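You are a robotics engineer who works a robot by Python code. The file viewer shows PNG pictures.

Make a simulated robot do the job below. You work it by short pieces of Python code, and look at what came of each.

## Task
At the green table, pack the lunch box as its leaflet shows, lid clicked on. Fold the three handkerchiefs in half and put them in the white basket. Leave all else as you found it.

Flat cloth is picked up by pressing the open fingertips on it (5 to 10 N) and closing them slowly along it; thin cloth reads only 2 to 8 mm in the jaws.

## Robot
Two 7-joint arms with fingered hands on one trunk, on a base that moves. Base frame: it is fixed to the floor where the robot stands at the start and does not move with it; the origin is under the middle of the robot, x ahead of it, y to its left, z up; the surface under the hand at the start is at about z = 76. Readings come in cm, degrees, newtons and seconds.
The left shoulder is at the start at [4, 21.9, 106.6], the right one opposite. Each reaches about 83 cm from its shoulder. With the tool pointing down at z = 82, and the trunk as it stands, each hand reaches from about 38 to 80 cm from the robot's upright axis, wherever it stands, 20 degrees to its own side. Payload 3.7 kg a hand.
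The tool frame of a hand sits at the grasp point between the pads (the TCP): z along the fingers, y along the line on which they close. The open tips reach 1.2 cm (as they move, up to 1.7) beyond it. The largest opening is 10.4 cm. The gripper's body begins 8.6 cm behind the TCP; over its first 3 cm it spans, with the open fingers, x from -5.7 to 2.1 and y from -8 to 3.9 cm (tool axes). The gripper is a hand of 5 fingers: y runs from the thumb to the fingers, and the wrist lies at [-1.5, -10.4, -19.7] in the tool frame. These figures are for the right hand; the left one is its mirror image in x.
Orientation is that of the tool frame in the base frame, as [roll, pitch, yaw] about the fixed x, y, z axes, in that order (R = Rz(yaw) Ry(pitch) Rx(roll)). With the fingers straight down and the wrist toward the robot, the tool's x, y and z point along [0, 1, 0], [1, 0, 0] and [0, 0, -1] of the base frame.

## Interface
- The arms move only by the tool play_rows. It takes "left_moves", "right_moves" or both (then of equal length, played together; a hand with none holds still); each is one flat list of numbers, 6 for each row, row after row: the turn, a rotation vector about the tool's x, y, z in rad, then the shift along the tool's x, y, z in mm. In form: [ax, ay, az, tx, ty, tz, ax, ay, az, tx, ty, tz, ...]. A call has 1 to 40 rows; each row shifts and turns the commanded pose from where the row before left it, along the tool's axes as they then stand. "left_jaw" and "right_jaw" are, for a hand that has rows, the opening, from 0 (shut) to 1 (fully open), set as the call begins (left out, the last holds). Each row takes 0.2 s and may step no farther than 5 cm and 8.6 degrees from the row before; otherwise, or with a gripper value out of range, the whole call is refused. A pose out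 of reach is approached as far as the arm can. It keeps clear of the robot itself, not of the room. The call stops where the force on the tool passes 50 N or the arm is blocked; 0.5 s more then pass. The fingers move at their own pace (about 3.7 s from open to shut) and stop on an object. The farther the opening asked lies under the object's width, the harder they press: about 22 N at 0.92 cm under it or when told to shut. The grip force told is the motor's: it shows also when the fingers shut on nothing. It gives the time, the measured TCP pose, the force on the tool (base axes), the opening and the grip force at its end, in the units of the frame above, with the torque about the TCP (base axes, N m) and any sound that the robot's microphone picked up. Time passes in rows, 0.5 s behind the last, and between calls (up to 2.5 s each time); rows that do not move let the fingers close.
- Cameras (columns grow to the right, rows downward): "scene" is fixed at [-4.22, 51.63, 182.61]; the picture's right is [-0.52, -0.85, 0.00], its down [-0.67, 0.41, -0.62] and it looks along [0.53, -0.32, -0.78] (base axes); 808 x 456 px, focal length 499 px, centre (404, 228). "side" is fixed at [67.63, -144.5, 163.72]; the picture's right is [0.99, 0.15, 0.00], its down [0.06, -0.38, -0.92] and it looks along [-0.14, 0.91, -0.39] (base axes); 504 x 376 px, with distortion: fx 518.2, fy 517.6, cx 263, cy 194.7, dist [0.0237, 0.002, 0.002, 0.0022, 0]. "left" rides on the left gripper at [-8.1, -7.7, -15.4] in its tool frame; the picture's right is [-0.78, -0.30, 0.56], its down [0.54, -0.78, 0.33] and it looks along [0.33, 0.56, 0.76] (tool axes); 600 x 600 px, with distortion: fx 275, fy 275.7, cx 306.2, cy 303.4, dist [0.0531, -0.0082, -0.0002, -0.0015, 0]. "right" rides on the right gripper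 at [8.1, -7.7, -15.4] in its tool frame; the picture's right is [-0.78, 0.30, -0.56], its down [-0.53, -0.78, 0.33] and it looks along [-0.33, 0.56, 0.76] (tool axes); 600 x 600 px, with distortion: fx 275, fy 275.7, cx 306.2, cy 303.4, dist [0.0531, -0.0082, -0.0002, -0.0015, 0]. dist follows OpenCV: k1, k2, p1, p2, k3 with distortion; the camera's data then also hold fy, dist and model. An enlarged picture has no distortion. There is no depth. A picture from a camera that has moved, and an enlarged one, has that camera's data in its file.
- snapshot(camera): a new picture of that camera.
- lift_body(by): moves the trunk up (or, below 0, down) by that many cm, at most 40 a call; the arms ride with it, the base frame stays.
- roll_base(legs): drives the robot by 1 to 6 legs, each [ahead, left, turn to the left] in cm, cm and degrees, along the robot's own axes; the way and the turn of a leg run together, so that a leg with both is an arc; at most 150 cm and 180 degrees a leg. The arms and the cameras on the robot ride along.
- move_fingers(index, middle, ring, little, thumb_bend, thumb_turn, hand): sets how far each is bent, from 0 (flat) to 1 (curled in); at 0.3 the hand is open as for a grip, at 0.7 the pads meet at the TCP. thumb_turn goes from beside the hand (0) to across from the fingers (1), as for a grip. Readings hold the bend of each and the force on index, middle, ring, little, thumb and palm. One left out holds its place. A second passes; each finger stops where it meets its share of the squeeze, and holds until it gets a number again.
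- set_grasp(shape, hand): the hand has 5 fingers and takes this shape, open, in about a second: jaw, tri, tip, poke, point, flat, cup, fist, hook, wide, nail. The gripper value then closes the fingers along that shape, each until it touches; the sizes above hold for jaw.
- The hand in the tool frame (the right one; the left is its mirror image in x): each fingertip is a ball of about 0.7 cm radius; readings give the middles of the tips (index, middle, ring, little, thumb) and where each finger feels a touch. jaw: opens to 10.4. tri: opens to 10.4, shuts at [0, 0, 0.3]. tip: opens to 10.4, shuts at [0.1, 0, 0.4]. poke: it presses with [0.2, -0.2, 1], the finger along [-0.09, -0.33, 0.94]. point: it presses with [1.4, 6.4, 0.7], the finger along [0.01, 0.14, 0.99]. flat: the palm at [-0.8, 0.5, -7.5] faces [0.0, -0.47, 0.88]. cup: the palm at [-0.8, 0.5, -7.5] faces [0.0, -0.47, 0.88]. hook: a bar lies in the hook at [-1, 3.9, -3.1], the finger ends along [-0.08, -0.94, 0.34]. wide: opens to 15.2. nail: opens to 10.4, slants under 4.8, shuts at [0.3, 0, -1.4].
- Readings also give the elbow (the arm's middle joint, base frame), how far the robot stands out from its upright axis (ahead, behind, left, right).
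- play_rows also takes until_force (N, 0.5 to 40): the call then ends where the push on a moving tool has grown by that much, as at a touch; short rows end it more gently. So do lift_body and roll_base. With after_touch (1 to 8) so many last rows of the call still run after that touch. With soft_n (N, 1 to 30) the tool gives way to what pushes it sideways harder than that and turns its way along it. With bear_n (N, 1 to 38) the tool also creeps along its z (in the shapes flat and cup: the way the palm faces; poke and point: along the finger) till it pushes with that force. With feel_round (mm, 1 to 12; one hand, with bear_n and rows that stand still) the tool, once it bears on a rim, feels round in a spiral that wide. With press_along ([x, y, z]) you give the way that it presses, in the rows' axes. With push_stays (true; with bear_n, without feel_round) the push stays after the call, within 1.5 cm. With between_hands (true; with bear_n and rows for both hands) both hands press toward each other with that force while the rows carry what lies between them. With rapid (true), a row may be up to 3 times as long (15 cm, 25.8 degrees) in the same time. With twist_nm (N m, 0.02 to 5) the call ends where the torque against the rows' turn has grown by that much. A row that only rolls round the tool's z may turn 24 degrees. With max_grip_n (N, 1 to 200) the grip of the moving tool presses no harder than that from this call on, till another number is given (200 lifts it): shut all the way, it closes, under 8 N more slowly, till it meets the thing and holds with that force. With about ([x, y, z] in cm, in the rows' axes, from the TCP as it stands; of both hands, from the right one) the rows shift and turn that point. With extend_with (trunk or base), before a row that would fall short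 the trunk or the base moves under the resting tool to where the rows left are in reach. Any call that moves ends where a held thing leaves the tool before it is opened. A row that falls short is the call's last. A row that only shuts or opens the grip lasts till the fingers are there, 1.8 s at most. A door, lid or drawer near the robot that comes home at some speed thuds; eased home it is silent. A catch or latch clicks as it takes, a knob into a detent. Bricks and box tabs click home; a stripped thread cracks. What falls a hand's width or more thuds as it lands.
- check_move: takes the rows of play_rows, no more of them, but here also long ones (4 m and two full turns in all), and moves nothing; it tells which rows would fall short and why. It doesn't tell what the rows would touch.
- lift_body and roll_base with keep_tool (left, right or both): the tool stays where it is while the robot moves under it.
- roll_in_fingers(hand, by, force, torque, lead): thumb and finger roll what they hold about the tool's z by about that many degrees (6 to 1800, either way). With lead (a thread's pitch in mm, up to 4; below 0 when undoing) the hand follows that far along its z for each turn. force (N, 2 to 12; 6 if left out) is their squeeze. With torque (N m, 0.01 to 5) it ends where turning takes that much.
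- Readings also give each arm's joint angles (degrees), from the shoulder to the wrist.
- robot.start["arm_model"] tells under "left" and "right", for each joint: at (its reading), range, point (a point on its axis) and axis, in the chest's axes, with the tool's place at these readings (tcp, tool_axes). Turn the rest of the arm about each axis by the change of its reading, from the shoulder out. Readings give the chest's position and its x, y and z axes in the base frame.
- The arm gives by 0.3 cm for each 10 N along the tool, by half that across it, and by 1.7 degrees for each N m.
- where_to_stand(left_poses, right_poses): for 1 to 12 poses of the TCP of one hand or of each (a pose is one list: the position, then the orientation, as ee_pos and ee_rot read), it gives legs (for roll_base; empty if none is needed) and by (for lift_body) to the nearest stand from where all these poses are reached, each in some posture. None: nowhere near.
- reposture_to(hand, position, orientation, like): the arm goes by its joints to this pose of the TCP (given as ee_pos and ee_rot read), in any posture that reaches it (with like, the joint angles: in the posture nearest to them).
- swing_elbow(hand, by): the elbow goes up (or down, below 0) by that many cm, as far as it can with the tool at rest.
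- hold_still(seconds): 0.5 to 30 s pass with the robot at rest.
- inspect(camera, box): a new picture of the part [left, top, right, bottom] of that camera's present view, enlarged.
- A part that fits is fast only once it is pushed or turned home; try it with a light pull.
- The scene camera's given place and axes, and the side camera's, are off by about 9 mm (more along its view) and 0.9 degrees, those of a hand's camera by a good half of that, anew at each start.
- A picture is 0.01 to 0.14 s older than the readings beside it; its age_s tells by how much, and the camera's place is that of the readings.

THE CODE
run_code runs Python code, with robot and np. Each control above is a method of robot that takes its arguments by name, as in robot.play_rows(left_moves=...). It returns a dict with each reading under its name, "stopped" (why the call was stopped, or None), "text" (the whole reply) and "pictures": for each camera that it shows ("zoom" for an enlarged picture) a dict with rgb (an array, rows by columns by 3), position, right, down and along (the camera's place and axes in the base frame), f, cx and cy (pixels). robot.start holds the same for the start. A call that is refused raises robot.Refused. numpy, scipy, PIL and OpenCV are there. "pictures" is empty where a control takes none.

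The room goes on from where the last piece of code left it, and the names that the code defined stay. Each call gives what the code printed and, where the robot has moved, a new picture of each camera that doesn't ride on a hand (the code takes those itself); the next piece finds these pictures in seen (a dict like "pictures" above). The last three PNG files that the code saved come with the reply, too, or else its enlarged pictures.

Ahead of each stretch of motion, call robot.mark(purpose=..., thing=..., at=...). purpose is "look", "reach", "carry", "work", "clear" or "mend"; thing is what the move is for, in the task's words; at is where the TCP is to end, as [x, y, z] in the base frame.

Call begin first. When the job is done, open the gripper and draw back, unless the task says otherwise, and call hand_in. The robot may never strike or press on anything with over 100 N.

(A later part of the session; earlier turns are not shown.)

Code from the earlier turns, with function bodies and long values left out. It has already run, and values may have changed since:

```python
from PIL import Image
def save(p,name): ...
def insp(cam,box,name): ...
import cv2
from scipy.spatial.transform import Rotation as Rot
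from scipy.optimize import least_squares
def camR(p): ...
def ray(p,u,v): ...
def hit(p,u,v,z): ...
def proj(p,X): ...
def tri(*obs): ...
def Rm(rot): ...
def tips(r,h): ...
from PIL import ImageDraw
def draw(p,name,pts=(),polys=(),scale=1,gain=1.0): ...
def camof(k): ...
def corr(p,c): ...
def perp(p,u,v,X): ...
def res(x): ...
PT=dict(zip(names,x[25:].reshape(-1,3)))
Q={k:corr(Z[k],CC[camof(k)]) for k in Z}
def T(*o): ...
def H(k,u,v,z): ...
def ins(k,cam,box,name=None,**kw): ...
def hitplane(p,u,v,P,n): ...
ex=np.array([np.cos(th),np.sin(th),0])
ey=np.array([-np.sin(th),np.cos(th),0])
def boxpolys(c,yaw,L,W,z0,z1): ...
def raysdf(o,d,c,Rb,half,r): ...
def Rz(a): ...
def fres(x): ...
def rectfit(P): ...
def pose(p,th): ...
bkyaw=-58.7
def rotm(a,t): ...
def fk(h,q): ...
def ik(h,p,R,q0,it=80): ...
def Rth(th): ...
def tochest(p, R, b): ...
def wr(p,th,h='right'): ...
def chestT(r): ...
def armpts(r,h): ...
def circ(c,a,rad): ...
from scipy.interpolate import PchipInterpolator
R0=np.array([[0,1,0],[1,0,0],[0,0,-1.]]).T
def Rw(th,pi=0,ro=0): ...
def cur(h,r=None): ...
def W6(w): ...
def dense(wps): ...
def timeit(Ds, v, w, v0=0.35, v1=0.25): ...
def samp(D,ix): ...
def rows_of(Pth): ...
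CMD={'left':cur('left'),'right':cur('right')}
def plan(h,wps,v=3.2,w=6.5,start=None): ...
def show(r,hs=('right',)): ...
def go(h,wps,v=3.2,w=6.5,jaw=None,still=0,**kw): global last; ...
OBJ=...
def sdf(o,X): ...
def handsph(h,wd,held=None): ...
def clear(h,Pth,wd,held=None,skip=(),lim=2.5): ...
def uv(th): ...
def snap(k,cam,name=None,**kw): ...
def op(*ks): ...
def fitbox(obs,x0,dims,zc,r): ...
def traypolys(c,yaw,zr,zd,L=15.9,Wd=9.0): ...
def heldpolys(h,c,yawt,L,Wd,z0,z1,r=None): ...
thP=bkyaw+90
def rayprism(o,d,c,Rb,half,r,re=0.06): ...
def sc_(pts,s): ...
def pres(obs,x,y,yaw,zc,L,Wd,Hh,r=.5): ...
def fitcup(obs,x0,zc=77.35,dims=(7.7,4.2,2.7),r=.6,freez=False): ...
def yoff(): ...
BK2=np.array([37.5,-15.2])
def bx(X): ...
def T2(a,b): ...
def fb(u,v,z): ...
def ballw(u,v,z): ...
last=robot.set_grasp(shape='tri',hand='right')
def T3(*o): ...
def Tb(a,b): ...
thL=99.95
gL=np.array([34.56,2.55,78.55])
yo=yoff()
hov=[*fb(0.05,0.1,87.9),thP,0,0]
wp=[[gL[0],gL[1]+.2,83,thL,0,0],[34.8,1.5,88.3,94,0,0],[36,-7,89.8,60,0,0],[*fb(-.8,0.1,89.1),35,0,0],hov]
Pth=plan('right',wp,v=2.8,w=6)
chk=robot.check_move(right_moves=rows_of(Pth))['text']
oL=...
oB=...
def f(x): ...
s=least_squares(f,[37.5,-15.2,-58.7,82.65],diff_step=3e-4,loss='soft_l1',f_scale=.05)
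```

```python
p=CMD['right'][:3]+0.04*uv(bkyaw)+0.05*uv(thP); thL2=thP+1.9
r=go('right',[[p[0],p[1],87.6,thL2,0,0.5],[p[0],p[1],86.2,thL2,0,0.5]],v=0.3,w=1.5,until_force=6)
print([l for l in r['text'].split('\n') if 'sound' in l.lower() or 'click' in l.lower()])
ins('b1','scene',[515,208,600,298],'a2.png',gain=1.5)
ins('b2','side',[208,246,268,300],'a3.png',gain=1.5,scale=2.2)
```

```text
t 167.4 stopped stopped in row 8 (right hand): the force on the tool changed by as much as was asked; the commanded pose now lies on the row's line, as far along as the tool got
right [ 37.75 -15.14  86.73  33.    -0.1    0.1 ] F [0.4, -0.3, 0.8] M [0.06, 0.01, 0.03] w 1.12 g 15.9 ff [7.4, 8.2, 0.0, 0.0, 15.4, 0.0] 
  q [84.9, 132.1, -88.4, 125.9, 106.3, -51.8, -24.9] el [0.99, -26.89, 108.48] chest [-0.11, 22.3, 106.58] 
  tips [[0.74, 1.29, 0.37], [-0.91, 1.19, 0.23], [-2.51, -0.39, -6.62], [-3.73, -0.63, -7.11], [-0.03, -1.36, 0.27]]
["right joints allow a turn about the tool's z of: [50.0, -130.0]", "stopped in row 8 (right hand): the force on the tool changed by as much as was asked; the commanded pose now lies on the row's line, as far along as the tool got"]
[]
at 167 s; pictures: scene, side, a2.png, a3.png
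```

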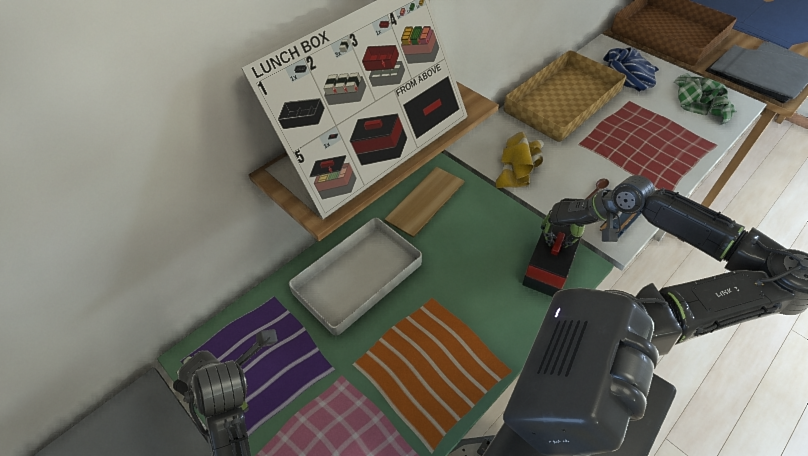

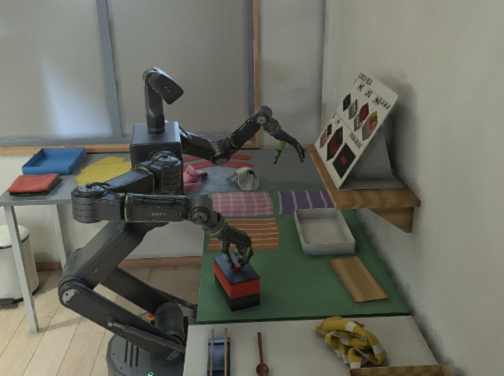

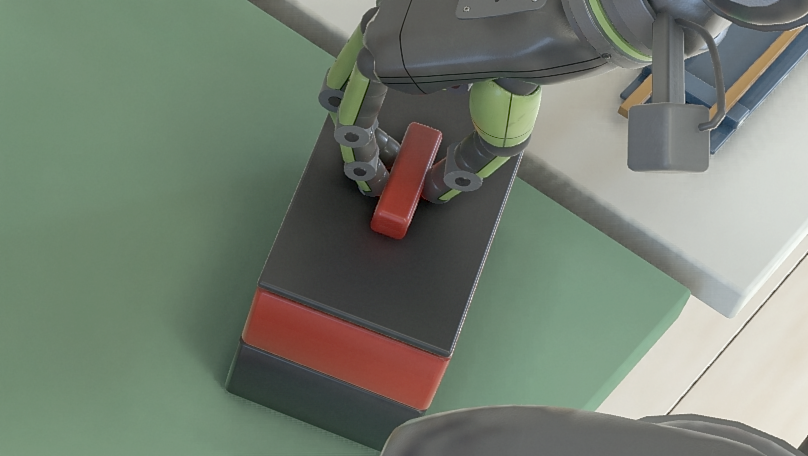

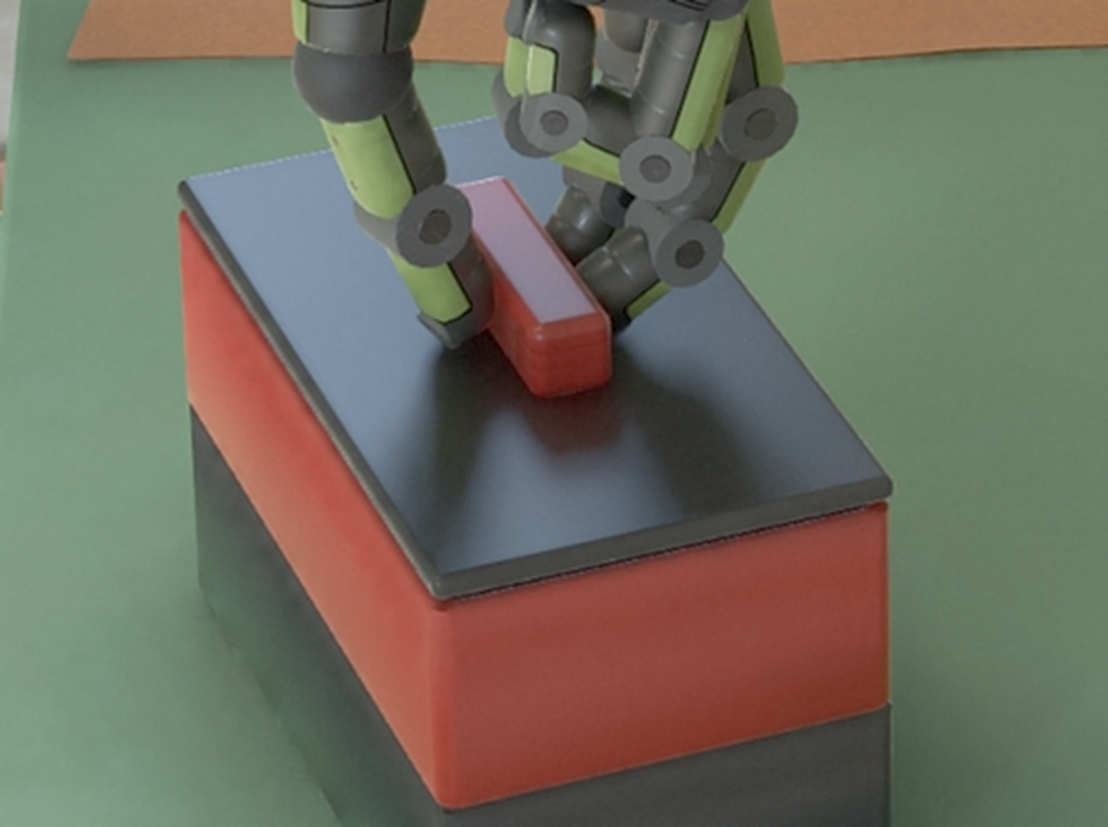

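```python
c=CMD['right']; robot.mark(purpose='work',thing='lid (press until it clicks)',at=[float(c[0]),float(c[1]),86.3])
r=go('right',[],still=8,bear_n=24)
print(r['text'])
ins('b2','side',[208,246,268,300],'a3.png',gain=1.5,scale=2.2)
```

```text
t 169.4 stopped None
right [ 37.71 -15.08  86.58  32.8    0.3   -0.1 ] F [-1.5, -2.1, 21.7] M [0.02, 0.15, 0.0] w 1.12 g 16.3 ff [12.1, 8.7, 0.0, 0.0, 25.9, 0.1] 
  q [84.8, 132.0, -89.1, 125.8, 105.9, -50.8, -25.1] el [1.0, -27.0, 108.5] chest [-0.31, 22.42, 106.61] 
  tips [[0.74, 1.29, 0.37], [-0.77, 1.14, 0.33], [-2.51, -0.39, -6.62], [-3.73, -0.63, -7.11], [-0.03, -1.36, 0.27]]
["right joints allow a turn about the tool's z of: [50.0, -130.0]", 'heard: snap']
clock: 169.4
left_ee_pos: [43.42, 63.31, 91.64]
left_ee_rot: [-179.9, -0.2, 110.1]
left_ft_force: [-0.1, 0.5, 0.2]
left_mean force: [0.0, 0.46, 0.16]
left_moment: [-0.06, -0.01, -0.04]
left_width: 10.35
left_grip_force: 0.1
left_shape: jaw
left_bend: [0.3, 0.3, 0.3, 0.3, 0.3, 0.97]
left_finger forces: [0.1, 0.1, 0.1, 0.1, 0.1, 0.1]
left_fingertips: [[-0.64, 5.9, 0.27], [1.08, 5.99, 0.43], [2.88, 6.04, 0.0], [4.31, 5.7, -1.85], [-0.09, -5.9, 0.22]]
left_joint angles: [54.1, 33.3, -26.8, 103.5, 37.8, -102.6, 30.4]
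left_elbow: [12.1, 67.81, 92.31]
right_ee_pos: [37.71, -15.08, 86.58]
right_ee_rot: [179.7, 0.1, 122.8]
right_ft_force: [-1.5, -2.1, 21.7]
right_mean force: [-0.39, -2.23, 19.65]
right_moment: [0.02, 0.15, 0.0]
right_width: 1.12
right_grip_force: 16.3
right_shape: tri
right_bend: [0.67, 0.67, 1.0, 1.0, 0.65, 1.0]
right_finger forces: [12.1, 8.7, 0.0, 0.0, 25.9, 0.1]
right_fingertips: [[0.74, 1.29, 0.37], [-0.77, 1.14, 0.33], [-2.51, -0.39, -6.62], [-3.73, -0.63, -7.11], [-0.03, -1.36, 0.27]]
right_touch: [[0.88, 0.88, 0.69], [-0.82, 0.67, 0.39], -, -, [0.05, -1.12, 0.5]]
right_joint angles: [84.8, 132.0, -89.1, 125.8, 105.9, -50.8, -25.1]
right_elbow: [1.0, -27.0, 108.5]
right joints allow a turn about the tool's z of: [50.0, -130.0]
trunk travel left (down, up): [-30.4, 16.8]
robot x, y, heading: [-0.4, 22.19, 19.5]
stands out: [62.0, 40.0, 46.0, 57.0]
chest position: [-0.31, 22.42, 106.61]
chest axes: [[0.9408, 0.339, 0.0014], [-0.339, 0.9408, -0.001], [-0.0017, 0.0005, 1.0]]
heard: snap
at 169 s; pictures: scene, side, a3.png
```

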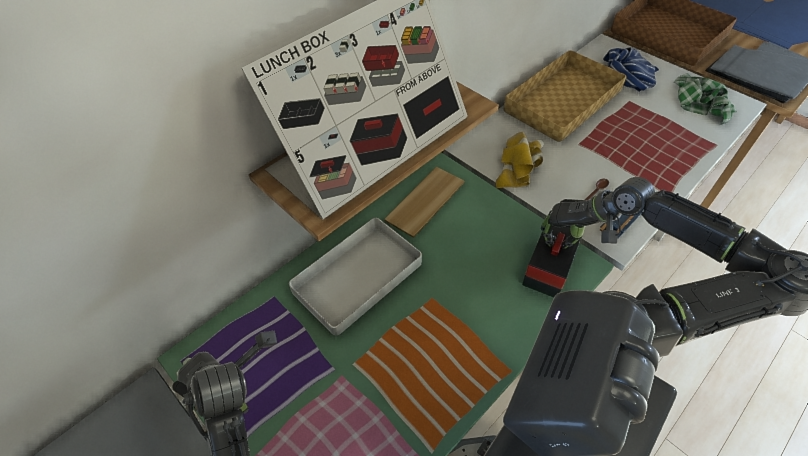

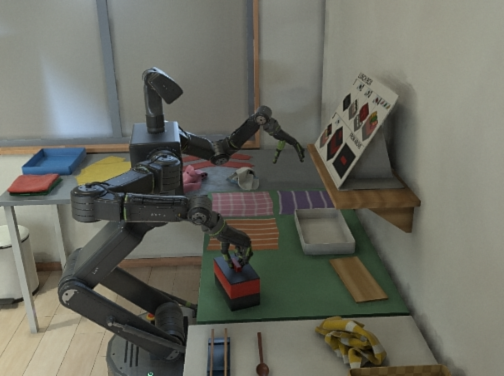

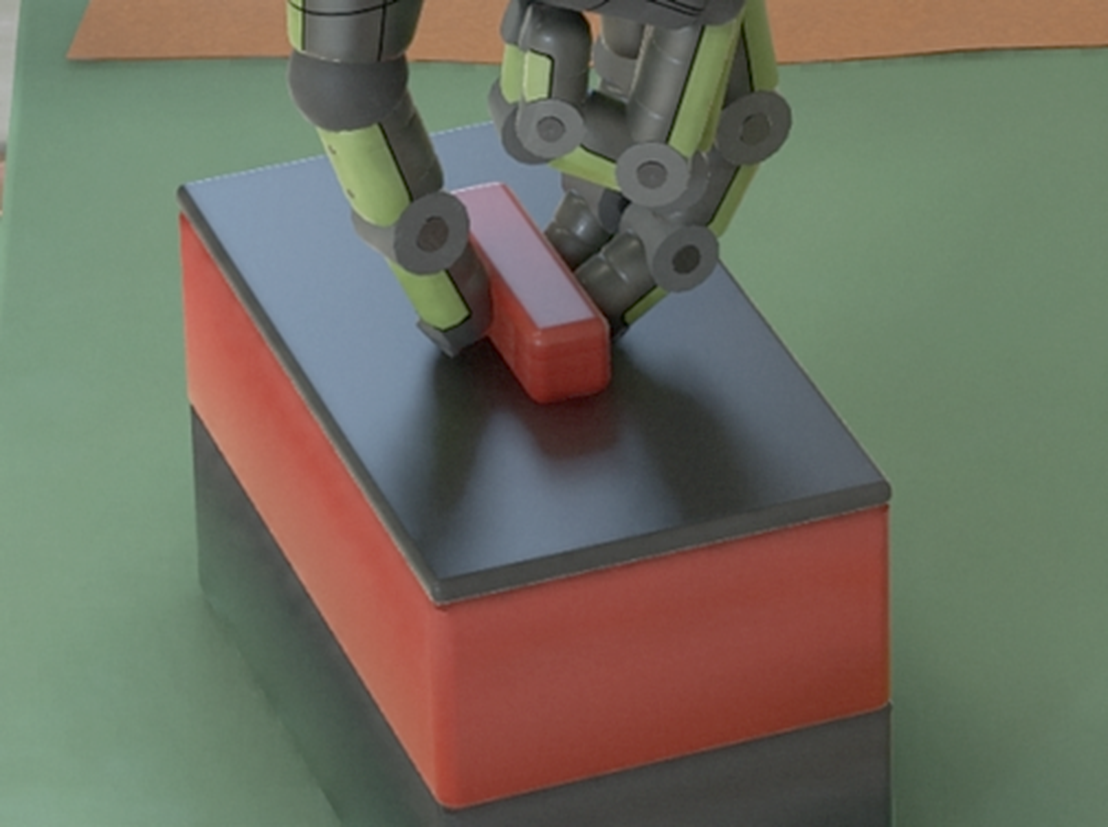

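```python
last=robot.play_rows(right_moves=[0,0,0,0,0,-3.0,0,0,0,0,0,-3.0,0,0,0,0,0,-2.5]+[0.]*18); show(last); print(last.get('right_mean force'))
ins('b2','side',[208,246,268,300],'a3.png',gain=1.5,scale=2.2)
```

```text
t 170.7 stopped None
right [ 37.72 -15.1   86.62  33.     0.1    0.  ] F [1.1, -0.5, 4.3] M [0.08, -0.04, 0.02] w 1.08 g 15.5 ff [7.6, 9.2, 0.1, 0.0, 16.1, 0.1] 
  q [84.6, 132.2, -88.7, 126.0, 106.2, -51.1, -25.1] el [0.88, -26.88, 108.59] chest [-0.13, 22.32, 106.6] 
  tips [[0.74, 1.29, 0.37], [-0.81, 1.08, 0.32], [-2.51, -0.39, -6.62], [-3.73, -0.63, -7.11], [-0.03, -1.36, 0.27]]
["right joints allow a turn about the tool's z of: [50.0, -130.0]"]
[0.94, -0.27, 4.38]
at 171 s; pictures: scene, side, a3.png
```

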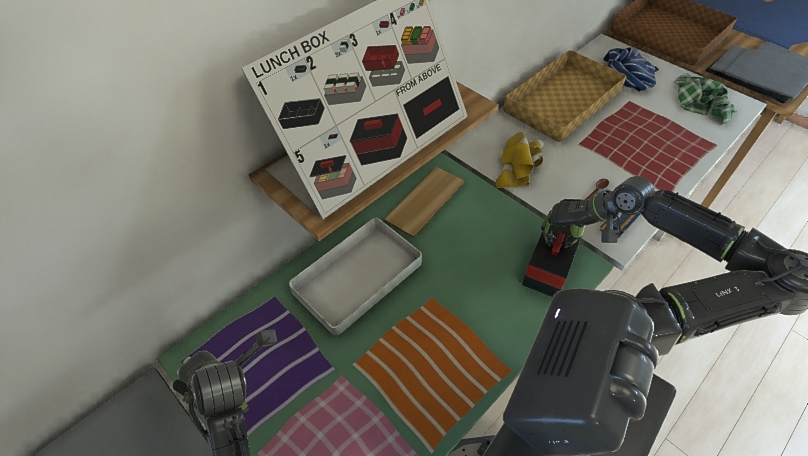

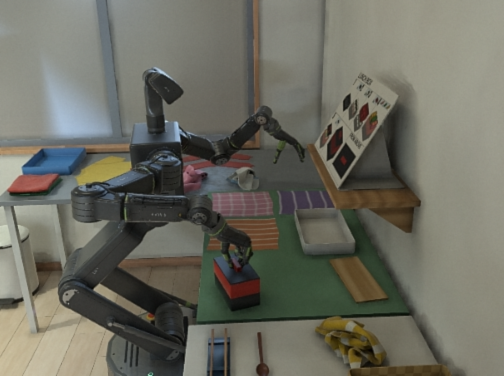

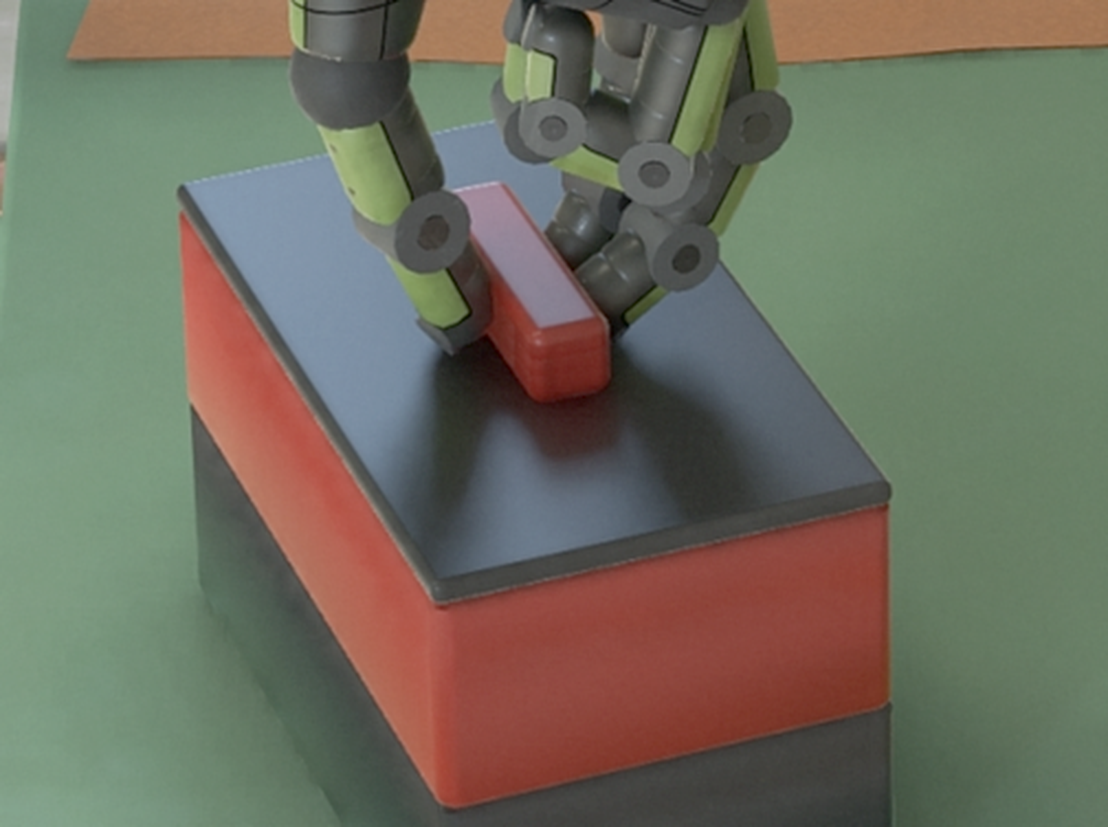

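```python
last=robot.play_rows(right_moves=[0,0,0,0,0,-2.5,0,0,0,0,0,-2.5]+[0.]*18); show(last); print(last.get('right_mean force'))
ins('b2','side',[208,246,268,300],'a3.png',gain=1.5,scale=2.2)
```

```text
t 171.8 stopped None
right [ 37.69 -15.14  86.7   33.    -0.1    0.1 ] F [0.7, 0.3, -3.5] M [0.03, -0.04, 0.0] w 1.05 g 16.2 ff [6.8, 8.3, 0.1, 0.0, 14.3, 0.0] 
  q [84.5, 132.3, -88.4, 126.1, 106.4, -51.5, -25.1] el [0.88, -26.88, 108.59] chest [-0.06, 22.27, 106.59] 
  tips [[0.74, 1.29, 0.37], [-0.8, 1.16, 0.46], [-2.51, -0.39, -6.62], [-3.73, -0.63, -7.11], [-0.03, -1.36, 0.27]]
["right joints allow a turn about the tool's z of: [50.0, -130.0]"]
[0.94, 0.29, -3.4]
at 172 s; pictures: scene, side, a3.png
```

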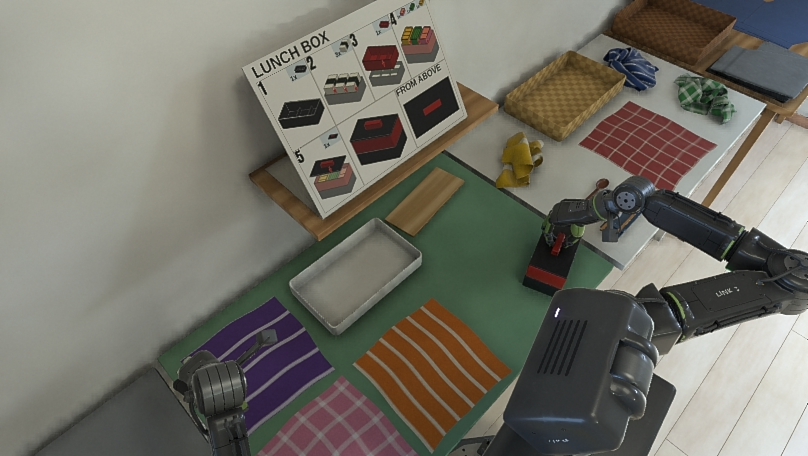

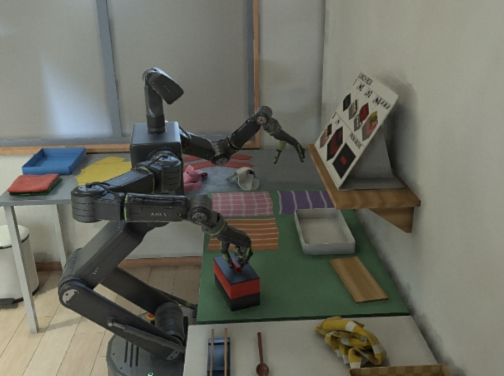

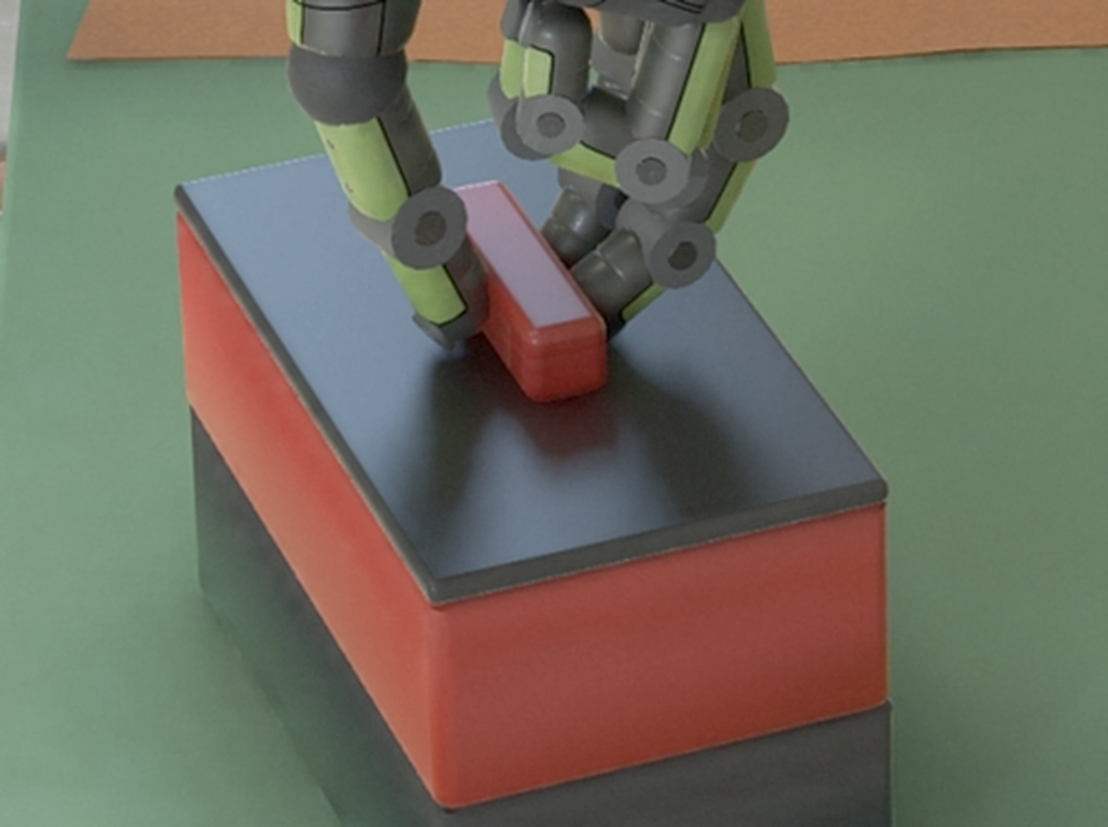

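```python
robot.mark(purpose='clear',thing='lid',at=[37.7,-15.1,86.6])
last=robot.play_rows(right_moves=[0,0,0,0,0,2.6]); CMD['right']=cur('right')
go('right',[],jaw=0.45,still=3)
CMD['right']=cur('right')
ins('c1','scene',[150,200,530,456],'a1.png',gain=1.1,scale=1.5)
snap('c2','left','a2.png',gain=1.2,scale=1.4)
ins('c3','side',[195,175,365,260],'a3.png',gain=1.2,scale=2)
```

```text
t 174.0 stopped None
right [ 37.72 -15.14  86.65  33.    -0.     0.1 ] F [0.5, 0.2, 0.7] M [0.02, -0.04, 0.02] w 4.68 g 0.0 ff [0.0, 1.0, 0.0, 0.0, 0.0, 0.0] 
  q [84.5, 132.2, -88.5, 125.9, 106.4, -51.4, -25.2] el [0.91, -26.89, 108.6] chest [-0.1, 22.3, 106.6] 
  tips [[0.85, 2.92, 0.39], [-0.91, 3.11, 0.42], [-2.55, -0.64, -5.66], [-3.63, -0.81, -6.24], [-0.01, -3.15, 0.39]]
["right joints allow a turn about the tool's z of: [50.0, -130.0]"]
at 174 s; pictures: scene, side, a1.png, a2.png, a3.png
```

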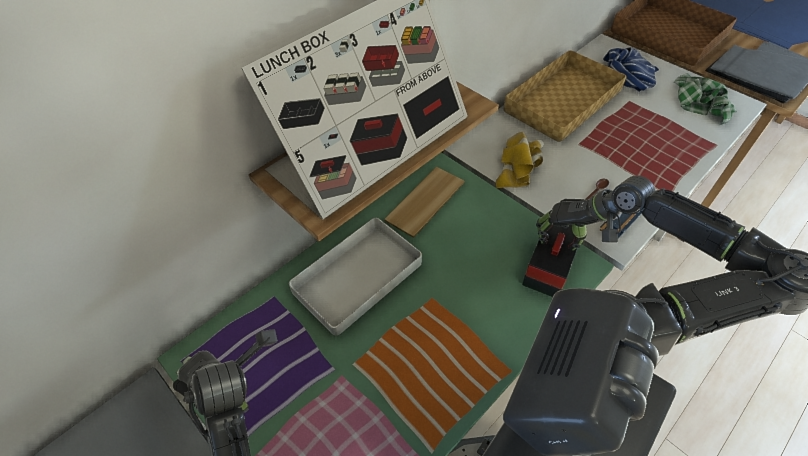

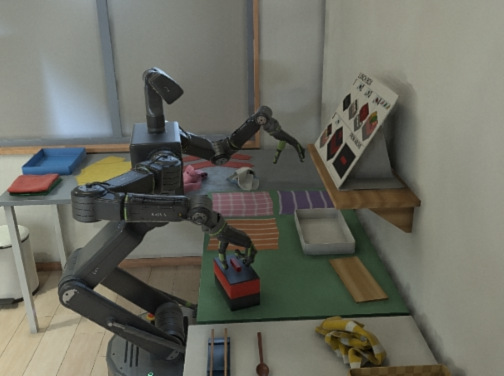

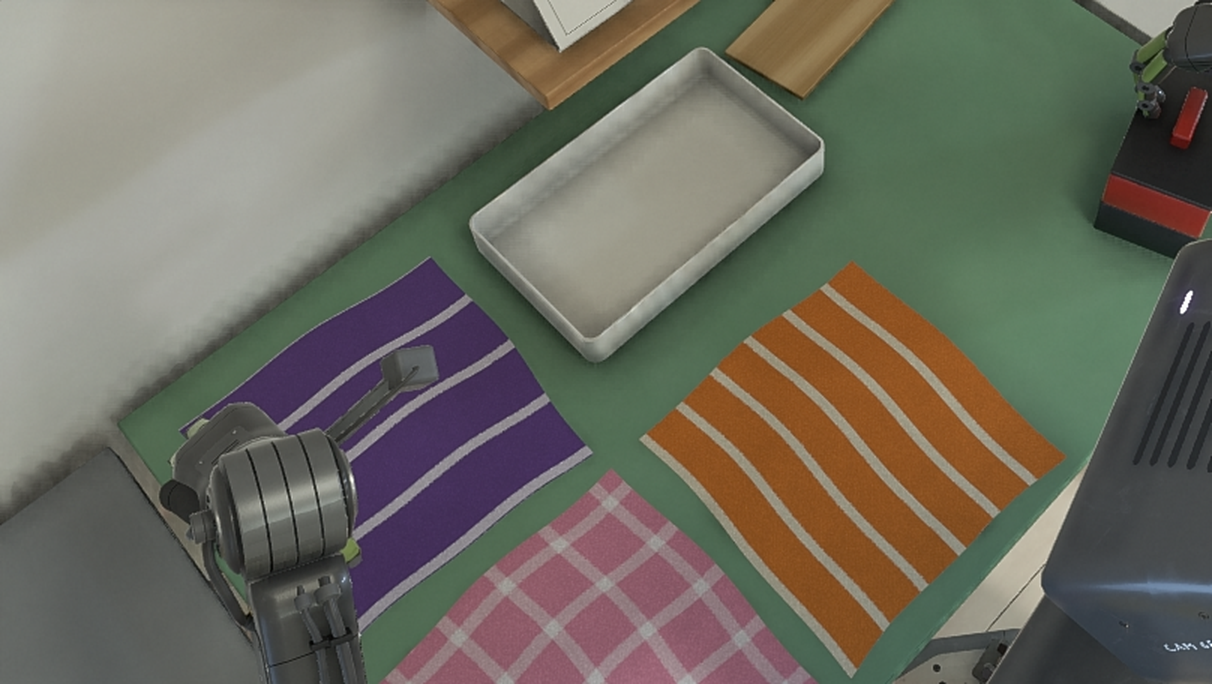

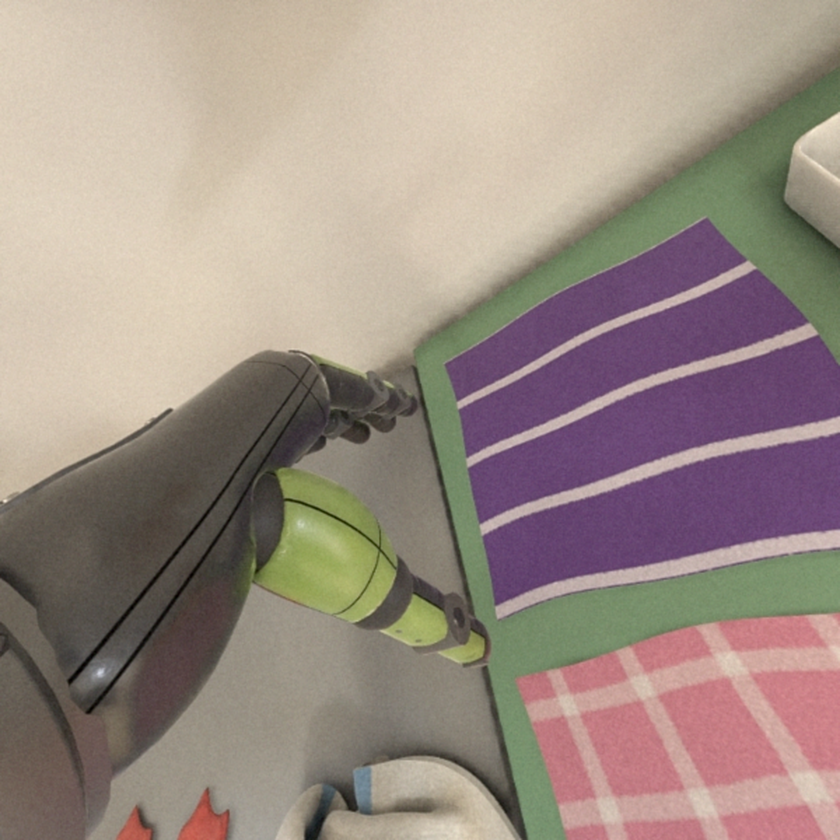

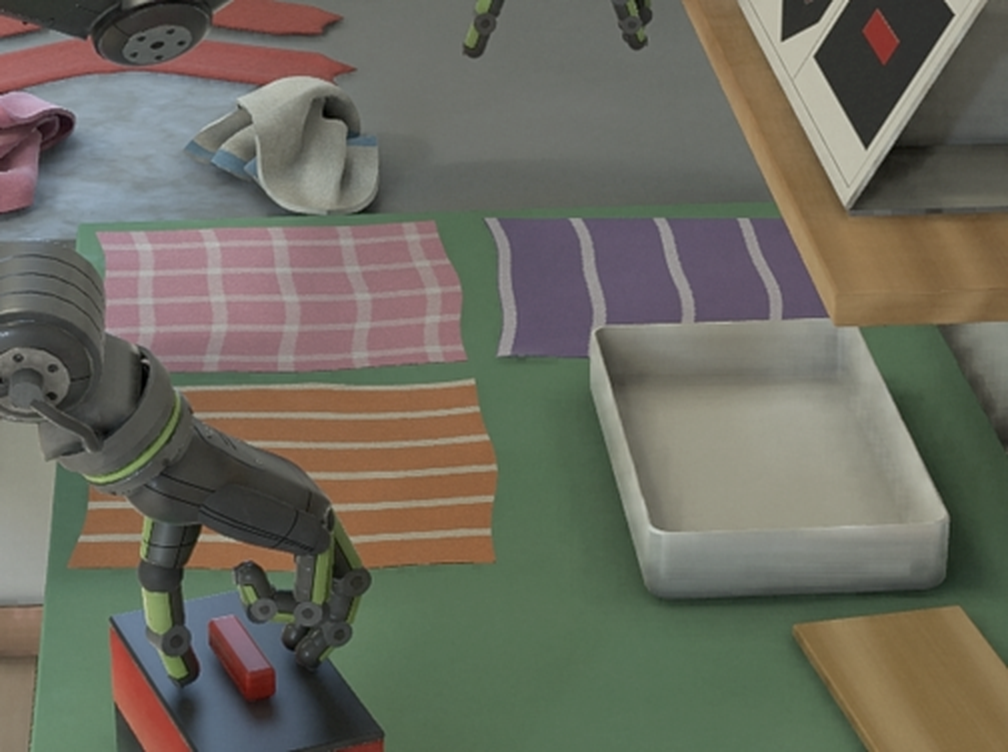

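```python
TH=13.1
def tf(X): X=np.array(X,float); return np.array([X[:2]@ex[:2],X[:2]@ey[:2],X[2] if len(X)>2 else 0])
def bf(d,l,z=76.): return d*ex+l*ey+np.array([0,0,z])
def ortho(ps,name,d0=10,d1=85,l0=-5,l1=66,z=76.1,s=12,pts=(),gain=1.1):
    D,L=np.meshgrid(np.linspace(d1,d0,int((d1-d0)*s)),np.linspace(l1,l0,int((l1-l0)*s)),indexing='ij')
    X=D[...,None]*ex+L[...,None]*ey+np.array([0,0,z]); out=np.zeros(D.shape+(3,),np.uint8)
    for p in ps:
        U=proj(p,X.reshape(-1,3)).reshape(D.shape+(2,)).astype(np.float32); im=np.asarray(p['rgb']).astype(np.uint8)
        ok=(U[...,0]>=0)&(U[...,0]<im.shape[1]-1)&(U[...,1]>=0)&(U[...,1]<im.shape[0]-1)&((X-p['position'])@p['along']>1)
        w=cv2.remap(im,U[...,0],U[...,1],cv2.INTER_CUBIC); out[ok]=w[ok]
    raw=out.copy()
    im=Image.fromarray((255*(out/255.)**(1/gain)).astype(np.uint8)); dr=ImageDraw.Draw(im,'RGBA')
    for d in range(int(np.ceil(d0/5)*5),int(d1)+1,5): y=(d1-d)*s; dr.line([(0,y),(im.width,y)],fill=(255,255,255,55)); dr.text((2,y+1),str(d),fill=(255,255,0))
    for l in range(int(np.ceil(l0/5)*5),int(l1)+1,5): x=(l1-l)*s; dr.line([(x,0),(x,im.height)],fill=(255,255,255,55)); dr.text((x+2,2),str(l),fill=(255,255,0))
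    for q in pts: x,y=(l1-q[1])*s,(d1-q[0])*s; dr.ellipse([x-3,y-3,x+3,y+3],outline=(0,255,255))
    im.save(name); return raw
def Hs(k,u,v,sc,z=76.1): return tf(hit(Q[k],*sc_([(u,v)],sc)[0],z))[:2]
print('orange FR,FL,NR,NL',[Hs('c1',*p,1.5) for p in[(853,262),(640,440),(1065,456),(853,676)]])
print('purple FR,FL,NR',[Hs('c1',*p,1.5) for p in[(431,257),(179,431),(593,454)]],'NL',tf(PT['T_pu_nl']),[Hs('c2',*p,1.4) for p in[(708,218),(445,365),(498,619)]])
print('pink FR',Hs('c1',611,469,1.5),'FL',Hs('c2',517,679,1.4),'side: FR FL NL',[Hs('c3',*p,2) for p in[(468,360),(435,221),(95,232)]])
print('basket rim',[Hs('c1',*p,1.5,80.4) for p in[(702,44),(467,221),(594,346),(828,142)]])
print('table corners',Hs('c1',118,424,1.5,76),Hs('c3',78,225,2,76),Hs('c1',895,680,1.5,76),Hs('c1',1080,480,1.5,76))
print('grey cloth',Hs('c3',320,213,2,76),Hs('c3',185,148,2,76),Hs('c3',380,190,2,76))
print('shelf',tf([65.19,-15.62,108]),tf([53.21,36.02,108]),'box',tf([37.5,-15.2,0]),'robot',tf([0,22.3,0]))
ortho([Q['c1']],'a1.png');
```

```text
orange FR,FL,NR,NL [array([48.04,  3.63]), array([49.04, 28.48]), array([23.16,  4.77]), array([23.88, 29.46])]
purple FR,FL,NR [array([75.9 , 30.37]), array([77.19, 55.26]), array([50.89, 32.02])] NL [52.3  56.88 76.09] [array([75.67, 30.41]), array([76.91, 55.16]), array([52.26, 56.74])]
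pink FR [48.85 31.8 ] FL [48.43 56.5 ] side: FR FL NL [array([48.78, 31.86]), array([48.35, 56.55]), array([23.04, 56.36])]
basket rim [array([73.93, -2.03]), array([73.89, 26.74]), array([56.32, 26.66]), array([56.84, -2.18])]
table corners [81.51 58.6 ] [21.72 58.06] [21.49 27.44] [21.06  5.49]
grey cloth [39.85 59.04] [29.67 73.52] [44.61 63.35]
shelf [ 59.95 -29.99 108.  ] [ 59.99  23.02 108.  ] box [ 33.08 -23.3    0.  ] robot [ 5.05 21.72  0.  ]
at 174 s; pictures: a1.png
```

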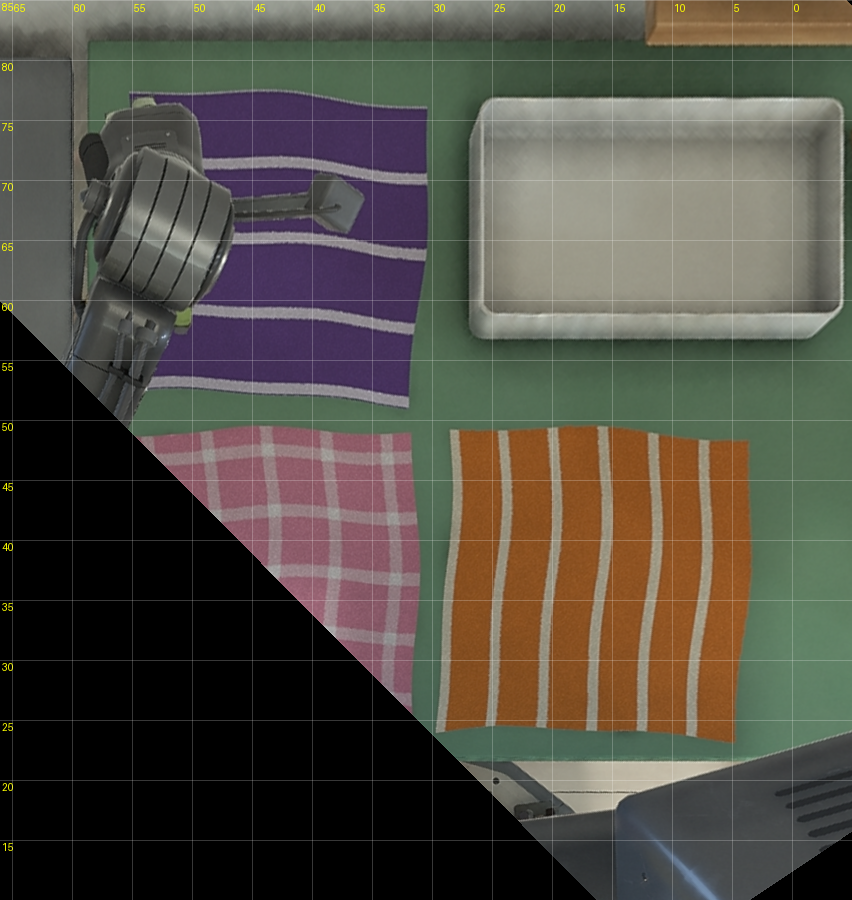

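```python
TOE=14
def hw(h,d,l,z,pi=0,toe=TOE): return [*bf(d,l,z),TH+(toe if h=='right' else -toe),pi,0]
def simq(h,wps,b,q0,start):
    D=dense([start]+wps); q=np.array(q0,float); out=[]; worst=0
    for w in D[::12]:
        p,R=tochest(w[:3],Rw(*w[3:]),b); q,e,P=ik(h,p,R,q,it=15); worst=max(worst,e)
        el=Rz(b[2])@P[3]+[b[0],b[1],b[3]]; out.append(tf(el))
    return q,worst,np.array(out)
b=(*bf(-2,28)[:2],TH,106.55)
for h,lo,lp,lu,lb in(('left',25.7,53.2,52.5,21.5),('right',7.3,34.5,34,3)):
    q=np.array(last[h+'_joint angles']); x,Rx,P,A=fk(h,q); p=Rz(b[2])@x+[b[0],b[1],b[3]]
    a=Rot.from_matrix(Rz(b[2])@Rx@R0.T).as_euler('ZYX',degrees=True); st=np.r_[p,a[0],-a[1],a[2]]
    print(h,tf(p),st[3:])
    for nm,wps in[('orange',[hw(h,36,lo,88),hw(h,36,lo,77.3)]),('up',[hw(h,37,lo,90)]),('far',[hw(h,55,lb,92,25),hw(h,72,lb,89,32)]),('lay',[hw(h,61,lb,79,25)]),
                  ('pink',[hw(h,50,lb+10,88,10),hw(h,36,lp,84),hw(h,36,lp,77.3)]),('up',[hw(h,37,lp,90)]),('far',[hw(h,55,lb,92,25),hw(h,72,lb,89,32)]),('lay',[hw(h,61,lb,79,25)]),
                  ('purple',[hw(h,58,lb+10,88,15),hw(h,64,lu,84),hw(h,64,lu,77.3)]),('up',[hw(h,62,lu,91,15)])]:
        q,e,E=simq(h,wps,b,q,st); st=W6(wps[-1]); print('  ',nm,round(e,2),q.round(0),'elbow',E[-1].round(0),'min z',E[:,2].min().round(0))
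```

```text
left [52.78 51.62 91.74] [13.32 -0.06  0.23]
   orange 0.14 [  54.   17.  -75.  123.   24. -101.   71.] elbow [27. 58. 89.] min z 89.0
   up 0.02 [  66.   12.  -62.  123.   39. -114.   69.] elbow [31. 55. 95.] min z 89.0
   far 0.02 [ 73.   0. -69.  54.  13. -44.  55.] elbow [32. 48. 98.] min z 95.0
   lay 0.0 [ 60.   8. -72.  77.   6. -57.  63.] elbow [30. 53. 91.] min z 91.0
   pink 0.02 [ 40.  77. -57. 136.  44. -61.  50.] elbow [  8.  80. 100.] min z 91.0
   up 0.0 [ 57.  75. -47. 136.  67. -76.  44.] elbow [ 10.  80. 103.] min z 100.0
   far 0.02 [ 74.   1. -71.  55.  15. -45.  57.] elbow [33. 49. 99.] min z 97.0
   lay 0.0 [ 61.   9. -75.  77.   7. -57.  66.] elbow [30. 53. 92.] min z 92.0
   purple 0.02 [ 67.  36. -64.  65.  61. -57.  13.] elbow [27. 67. 97.] min z 92.0
   up 0.01 [ 70.  48. -59.  88.  56. -57.  24.] elbow [ 23.  72. 100.] min z 97.0
right [ 20.72 -20.08  86.76] [26.28  0.04  0.03]
   orange 0.92 [ 67.  70. -86. 137.  39. -64.  63.] elbow [ 14. -23. 102.] min z 102.0
   up 0.0 [ 83.  69. -75. 138.  64. -76.  56.] elbow [ 15. -23. 106.] min z 101.0
   far 0.02 [ 78.  43. -80.  70.  51. -22.  33.] elbow [ 26. -14. 102.] min z 102.0
   lay 0.01 [ 60.  54. -74.  91.  29. -29.  50.] elbow [ 20. -18.  97.] min z 97.0
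   pink 0.02 [ 70.  12. -90. 116.  34. -94.  87.] elbow [31.  2. 96.] min z 96.0
   up 0.0 [  81.   10.  -77.  117.   49. -103.   83.] elbow [ 33.   3. 102.] min z 96.0
   far 0.02 [ 73.  43. -73.  71.  51. -25.  28.] elbow [ 25. -14. 100.] min z 100.0
   lay 0.01 [ 56.  53. -68.  91.  31. -31.  45.] elbow [ 19. -18.  96.] min z 96.0
   purple 0.02 [ 75.  -4. -75.  43.  47. -59.  38.] elbow [32. 10. 99.] min z 96.0
   up 0.01 [ 80.   7. -74.  74.  36. -68.  54.] elbow [ 33.   4. 102.] min z 99.0
at 174 s; pictures: none, as the robot has not moved
```

```python
c=CMD['right']
robot.mark(purpose='clear',thing='lid',at=[float(c[0]+1),float(c[1]+3),93.0])
go('right',[[c[0],c[1],90,c[3],0,0],[c[0]+1,c[1]+3,93,c[3],0,0]],v=2.5)
robot.mark(purpose='reach',thing='orange handkerchief (stand where all three and the basket are in reach)',at=[float(x) for x in bf(36,7.3,77.3)])
last=robot.roll_base(legs=[[-6.8,6.6,-6.7]]); print(last['stopped'])
last=robot.swing_elbow(hand='left',by=9)
last=robot.set_grasp(shape='tri',hand='left')
show(last,('left','right')); CMD={h:cur(h) for h in('left','right')}
print(tf(last['chest position']),np.degrees(np.arctan2(last['chest axes'][0][1],last['chest axes'][0][0])),[tf(CMD[h][:3]) for h in CMD])
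ins('b2','side',[200,235,280,315],'a3.png',gain=1.5,scale=1.6)
```

```text
t 175.5 stopped None
right [ 38.67 -12.12  92.98  33.1   -0.2    0.1 ] F [0.0, -0.2, 0.1] M [0.03, -0.01, 0.01] w 4.68 g 0.1 ff [0.1, 0.1, 0.0, 0.0, 0.1, 0.0] 
  q [81.3, 128.9, -72.7, 128.3, 109.6, -58.9, -14.6] el [2.8, -27.37, 110.0] chest [-0.09, 22.3, 106.6] 
  tips [[0.85, 2.92, 0.39], [-0.91, 3.11, 0.42], [-2.55, -0.64, -5.66], [-3.63, -0.81, -6.24], [-0.01, -3.15, 0.39]]
["right joints allow a turn about the tool's z of: [50.0, -110.0]"]
None
t 179.4 stopped None
left [39.52 62.23 91.61 13.3  -0.2   0.3 ] F [0.0, 0.3, 0.3] M [-0.04, 0.01, -0.03] w 10.2 g 0.0 ff [0.1, 0.0, 0.0, 0.0, 0.0, 0.0] 
  q [72.9, 49.1, -58.0, 103.5, 55.4, -85.9, 45.9] el [5.9, 76.2, 101.3] chest [-8.7, 26.76, 106.7] 
  tips [[-0.77, 5.8, 0.2], [0.87, 5.85, 0.48], [2.59, -0.82, -4.98], [3.63, -0.95, -5.59], [-0.09, -5.9, 0.22]]
right [ 25.76 -11.99  92.96  26.3   -0.2    0.1 ] F [0.1, -0.3, 0.0] M [0.04, 0.01, 0.02] w 4.68 g 0.1 ff [0.0, 0.0, 0.0, 0.0, 0.1, 0.0] 
  q [81.3, 128.9, -73.0, 128.4, 109.5, -58.7, -14.7] el [-11.71, -22.9, 110.1] chest [-8.7, 26.76, 106.7] 
  tips [[0.85, 2.92, 0.39], [-0.91, 3.11, 0.42], [-2.55, -0.64, -5.66], [-3.63, -0.81, -6.24], [-0.01, -3.15, 0.39]]
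[ -2.41  28.04 106.7 ] 13.067623607034273 [array([52.6 , 51.65, 91.61]), array([ 22.37, -17.52,  92.96])]
at 179 s; pictures: scene, side, a3.png
```

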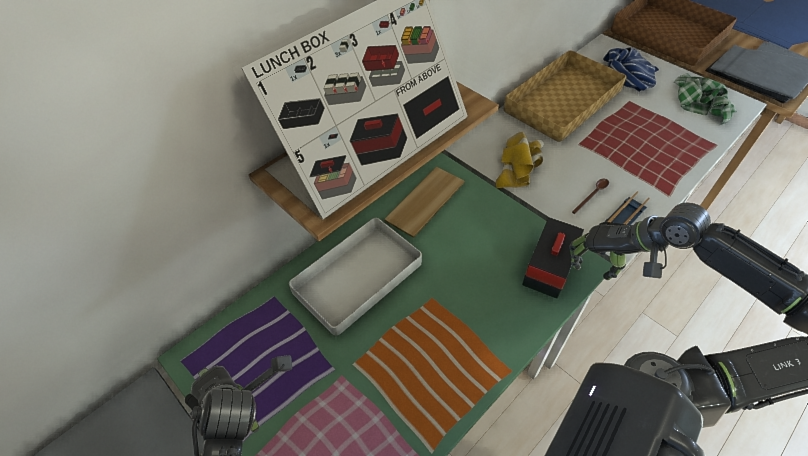

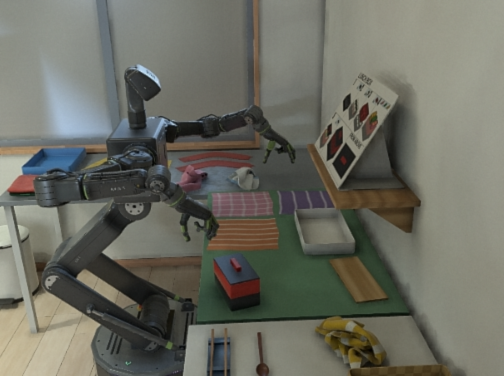

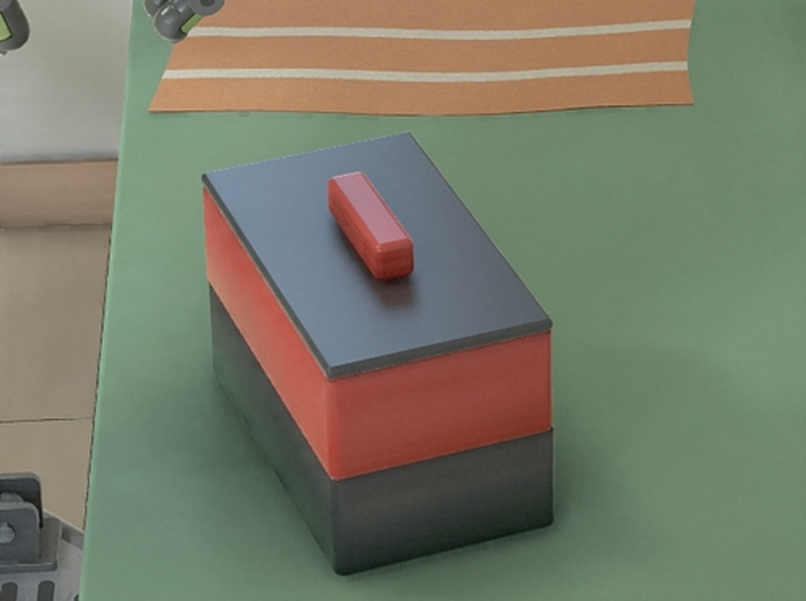

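```python
TOE=12
def hw(h,d,l,z,pi=0,toe=None): toe=TOE if toe is None else toe; return [*bf(d,l,z),TH+(toe if h=='right' else -toe),pi,0]
def plan2(wl,wr,v=3.2,w=6.5,start=None):
    st=start or CMD
    WL=np.array([W6(x) for x in [st['left']]+list(wl)]); WR=np.array([W6(x) for x in [st['right']]+list(wr)])
    m=lambda W: np.maximum(np.linalg.norm(np.diff(W,axis=0)[:,:3],axis=1),np.linalg.norm(np.diff(W,axis=0)[:,3:],axis=1)*.45)
    s=np.r_[0,np.cumsum(np.maximum(np.maximum(m(WL),m(WR)),1e-3))]; t=np.linspace(0,s[-1],600)
    DL,DR=PchipInterpolator(s,WL,axis=0)(t),PchipInterpolator(s,WR,axis=0)(t); ix=timeit([DL,DR],v,w)
    return samp(DL,ix),samp(DR,ix)
def show2(r):
    print('t',r['clock'],'stopped',r['stopped'],[l for l in r['text'].split('\n') if l.startswith('heard')])
    for h in('left','right'):
        c=cur(h,r); print(h,tf(c[:3]),c[3:]-[TH,0,0],'F',r[h+'_ft_force'],'w',r[h+'_width'],'g',r[h+'_grip_force'],'ff',r[h+'_finger forces'],'el',tf(r[h+'_elbow']).round(0),'q',np.round(r[h+'_joint angles']),'\n   tips',np.array(r[h+'_fingertips'])[[0,1,4]].tolist())
def chk2(PL,PR):
    t=robot.check_move(left_moves=rows_of(PL),right_moves=rows_of(PR))['text']; return '\n'.join(l for l in t.split('\n') if 'fingertips at' not in l)
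def go2(wl,wr,v=3.2,w=6.5,jaw=None,still=0,check=True,**kw):
    global last
    if len(wl):
        PL,PR=plan2(wl,wr,v,w)
        if check:
            t=chk2(PL,PR); assert t.startswith('every row'),t
    else: PL,PR=np.array([CMD['left']]),np.array([CMD['right']])
    if jaw is not None: kw['left_jaw']=jaw; kw['right_jaw']=jaw
    last=robot.play_rows(left_moves=rows_of(PL)+[0.]*6*still,right_moves=rows_of(PR)+[0.]*6*still,**kw)
    for h,P in(('left',PL),('right',PR)): CMD[h]=P[-1].copy() if not last['stopped'] and 'bear_n' not in kw else cur(h)
    show2(last); return last
for k in('lid','handle'): OBJ.pop(k,None)
OBJ['black']=(BK2,-58.7,15.8,9,76,87); OBJ['basket']=(bf(65.2,12.3)[:2],103.1,29,17.7,76,80.4)
oL_,oR_=(36.75,25.1),(36.0,6.7)
wl=[hw('left',44,38,88),hw('left',*oL_,79.6)]; wr=[hw('right',30,-4,89.5),hw('right',*oR_,79.6)]
PL,PR=plan2(wl,wr); clear('left',PL,4); clear('right',PR,4); print(chk2(PL,PR))
robot.mark(purpose='reach',thing='orange handkerchief',at=[float(x) for x in bf(*oR_,77.3)])
go2(wl,wr,jaw=0.36)
snap('hl','left','a1.png',gain=1.2,pts=[bf(*oL_,76.1),bf(23.88,29.46,76.1),bf(49.04,28.48,76.1),bf(48.04,3.63,76.1),bf(23.16,4.77,76.1)])
snap('hr','right','a2.png',gain=1.2,pts=[bf(*oR_,76.1),bf(23.88,29.46,76.1),bf(49.04,28.48,76.1),bf(48.04,3.63,76.1),bf(23.16,4.77,76.1)])
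ins('c3','side',[195,195,305,275],'a3.png',gain=1.3,scale=1.8,pts=list(tips(last,'left')[[0,4]])+list(tips(last,'right')[[1,4]]))
```

```text
13 rows {'table': (1.85, 'sph0', 'row13.8')}
13 rows {'table': (1.85, 'sph0', 'row13.8')}
every row is in reach
t 183.3 stopped None []
left [36.73 25.1  79.68] [-12.   -0.1  -0.2] F [0.1, 0.5, 0.4] w 3.69 g 0.0 ff [0.1, 0.1, 0.0, 0.0, 0.0, 0.1] el [29. 57. 93.] q [  63.   17.  -80.  121.   31. -100.   79.] 
   tips [[-0.92, 2.64, 0.42], [0.84, 2.55, 0.47], [0.0, -2.59, 0.3]]
right [36.02  6.72 79.61] [12.   0.1  0. ] F [0.0, -0.1, 0.1] w 3.81 g 0.1 ff [0.1, 0.0, 0.0, 0.0, 0.0, 0.1] el [ 13. -23. 101.] q [ 61.  70. -76. 138.  41. -68.  62.] 
   tips [[0.73, 2.51, 0.35], [-0.89, 2.53, 0.37], [-0.03, -2.58, 0.31]]
at 183 s; pictures: scene, side, a1.png, a2.png, a3.png
```

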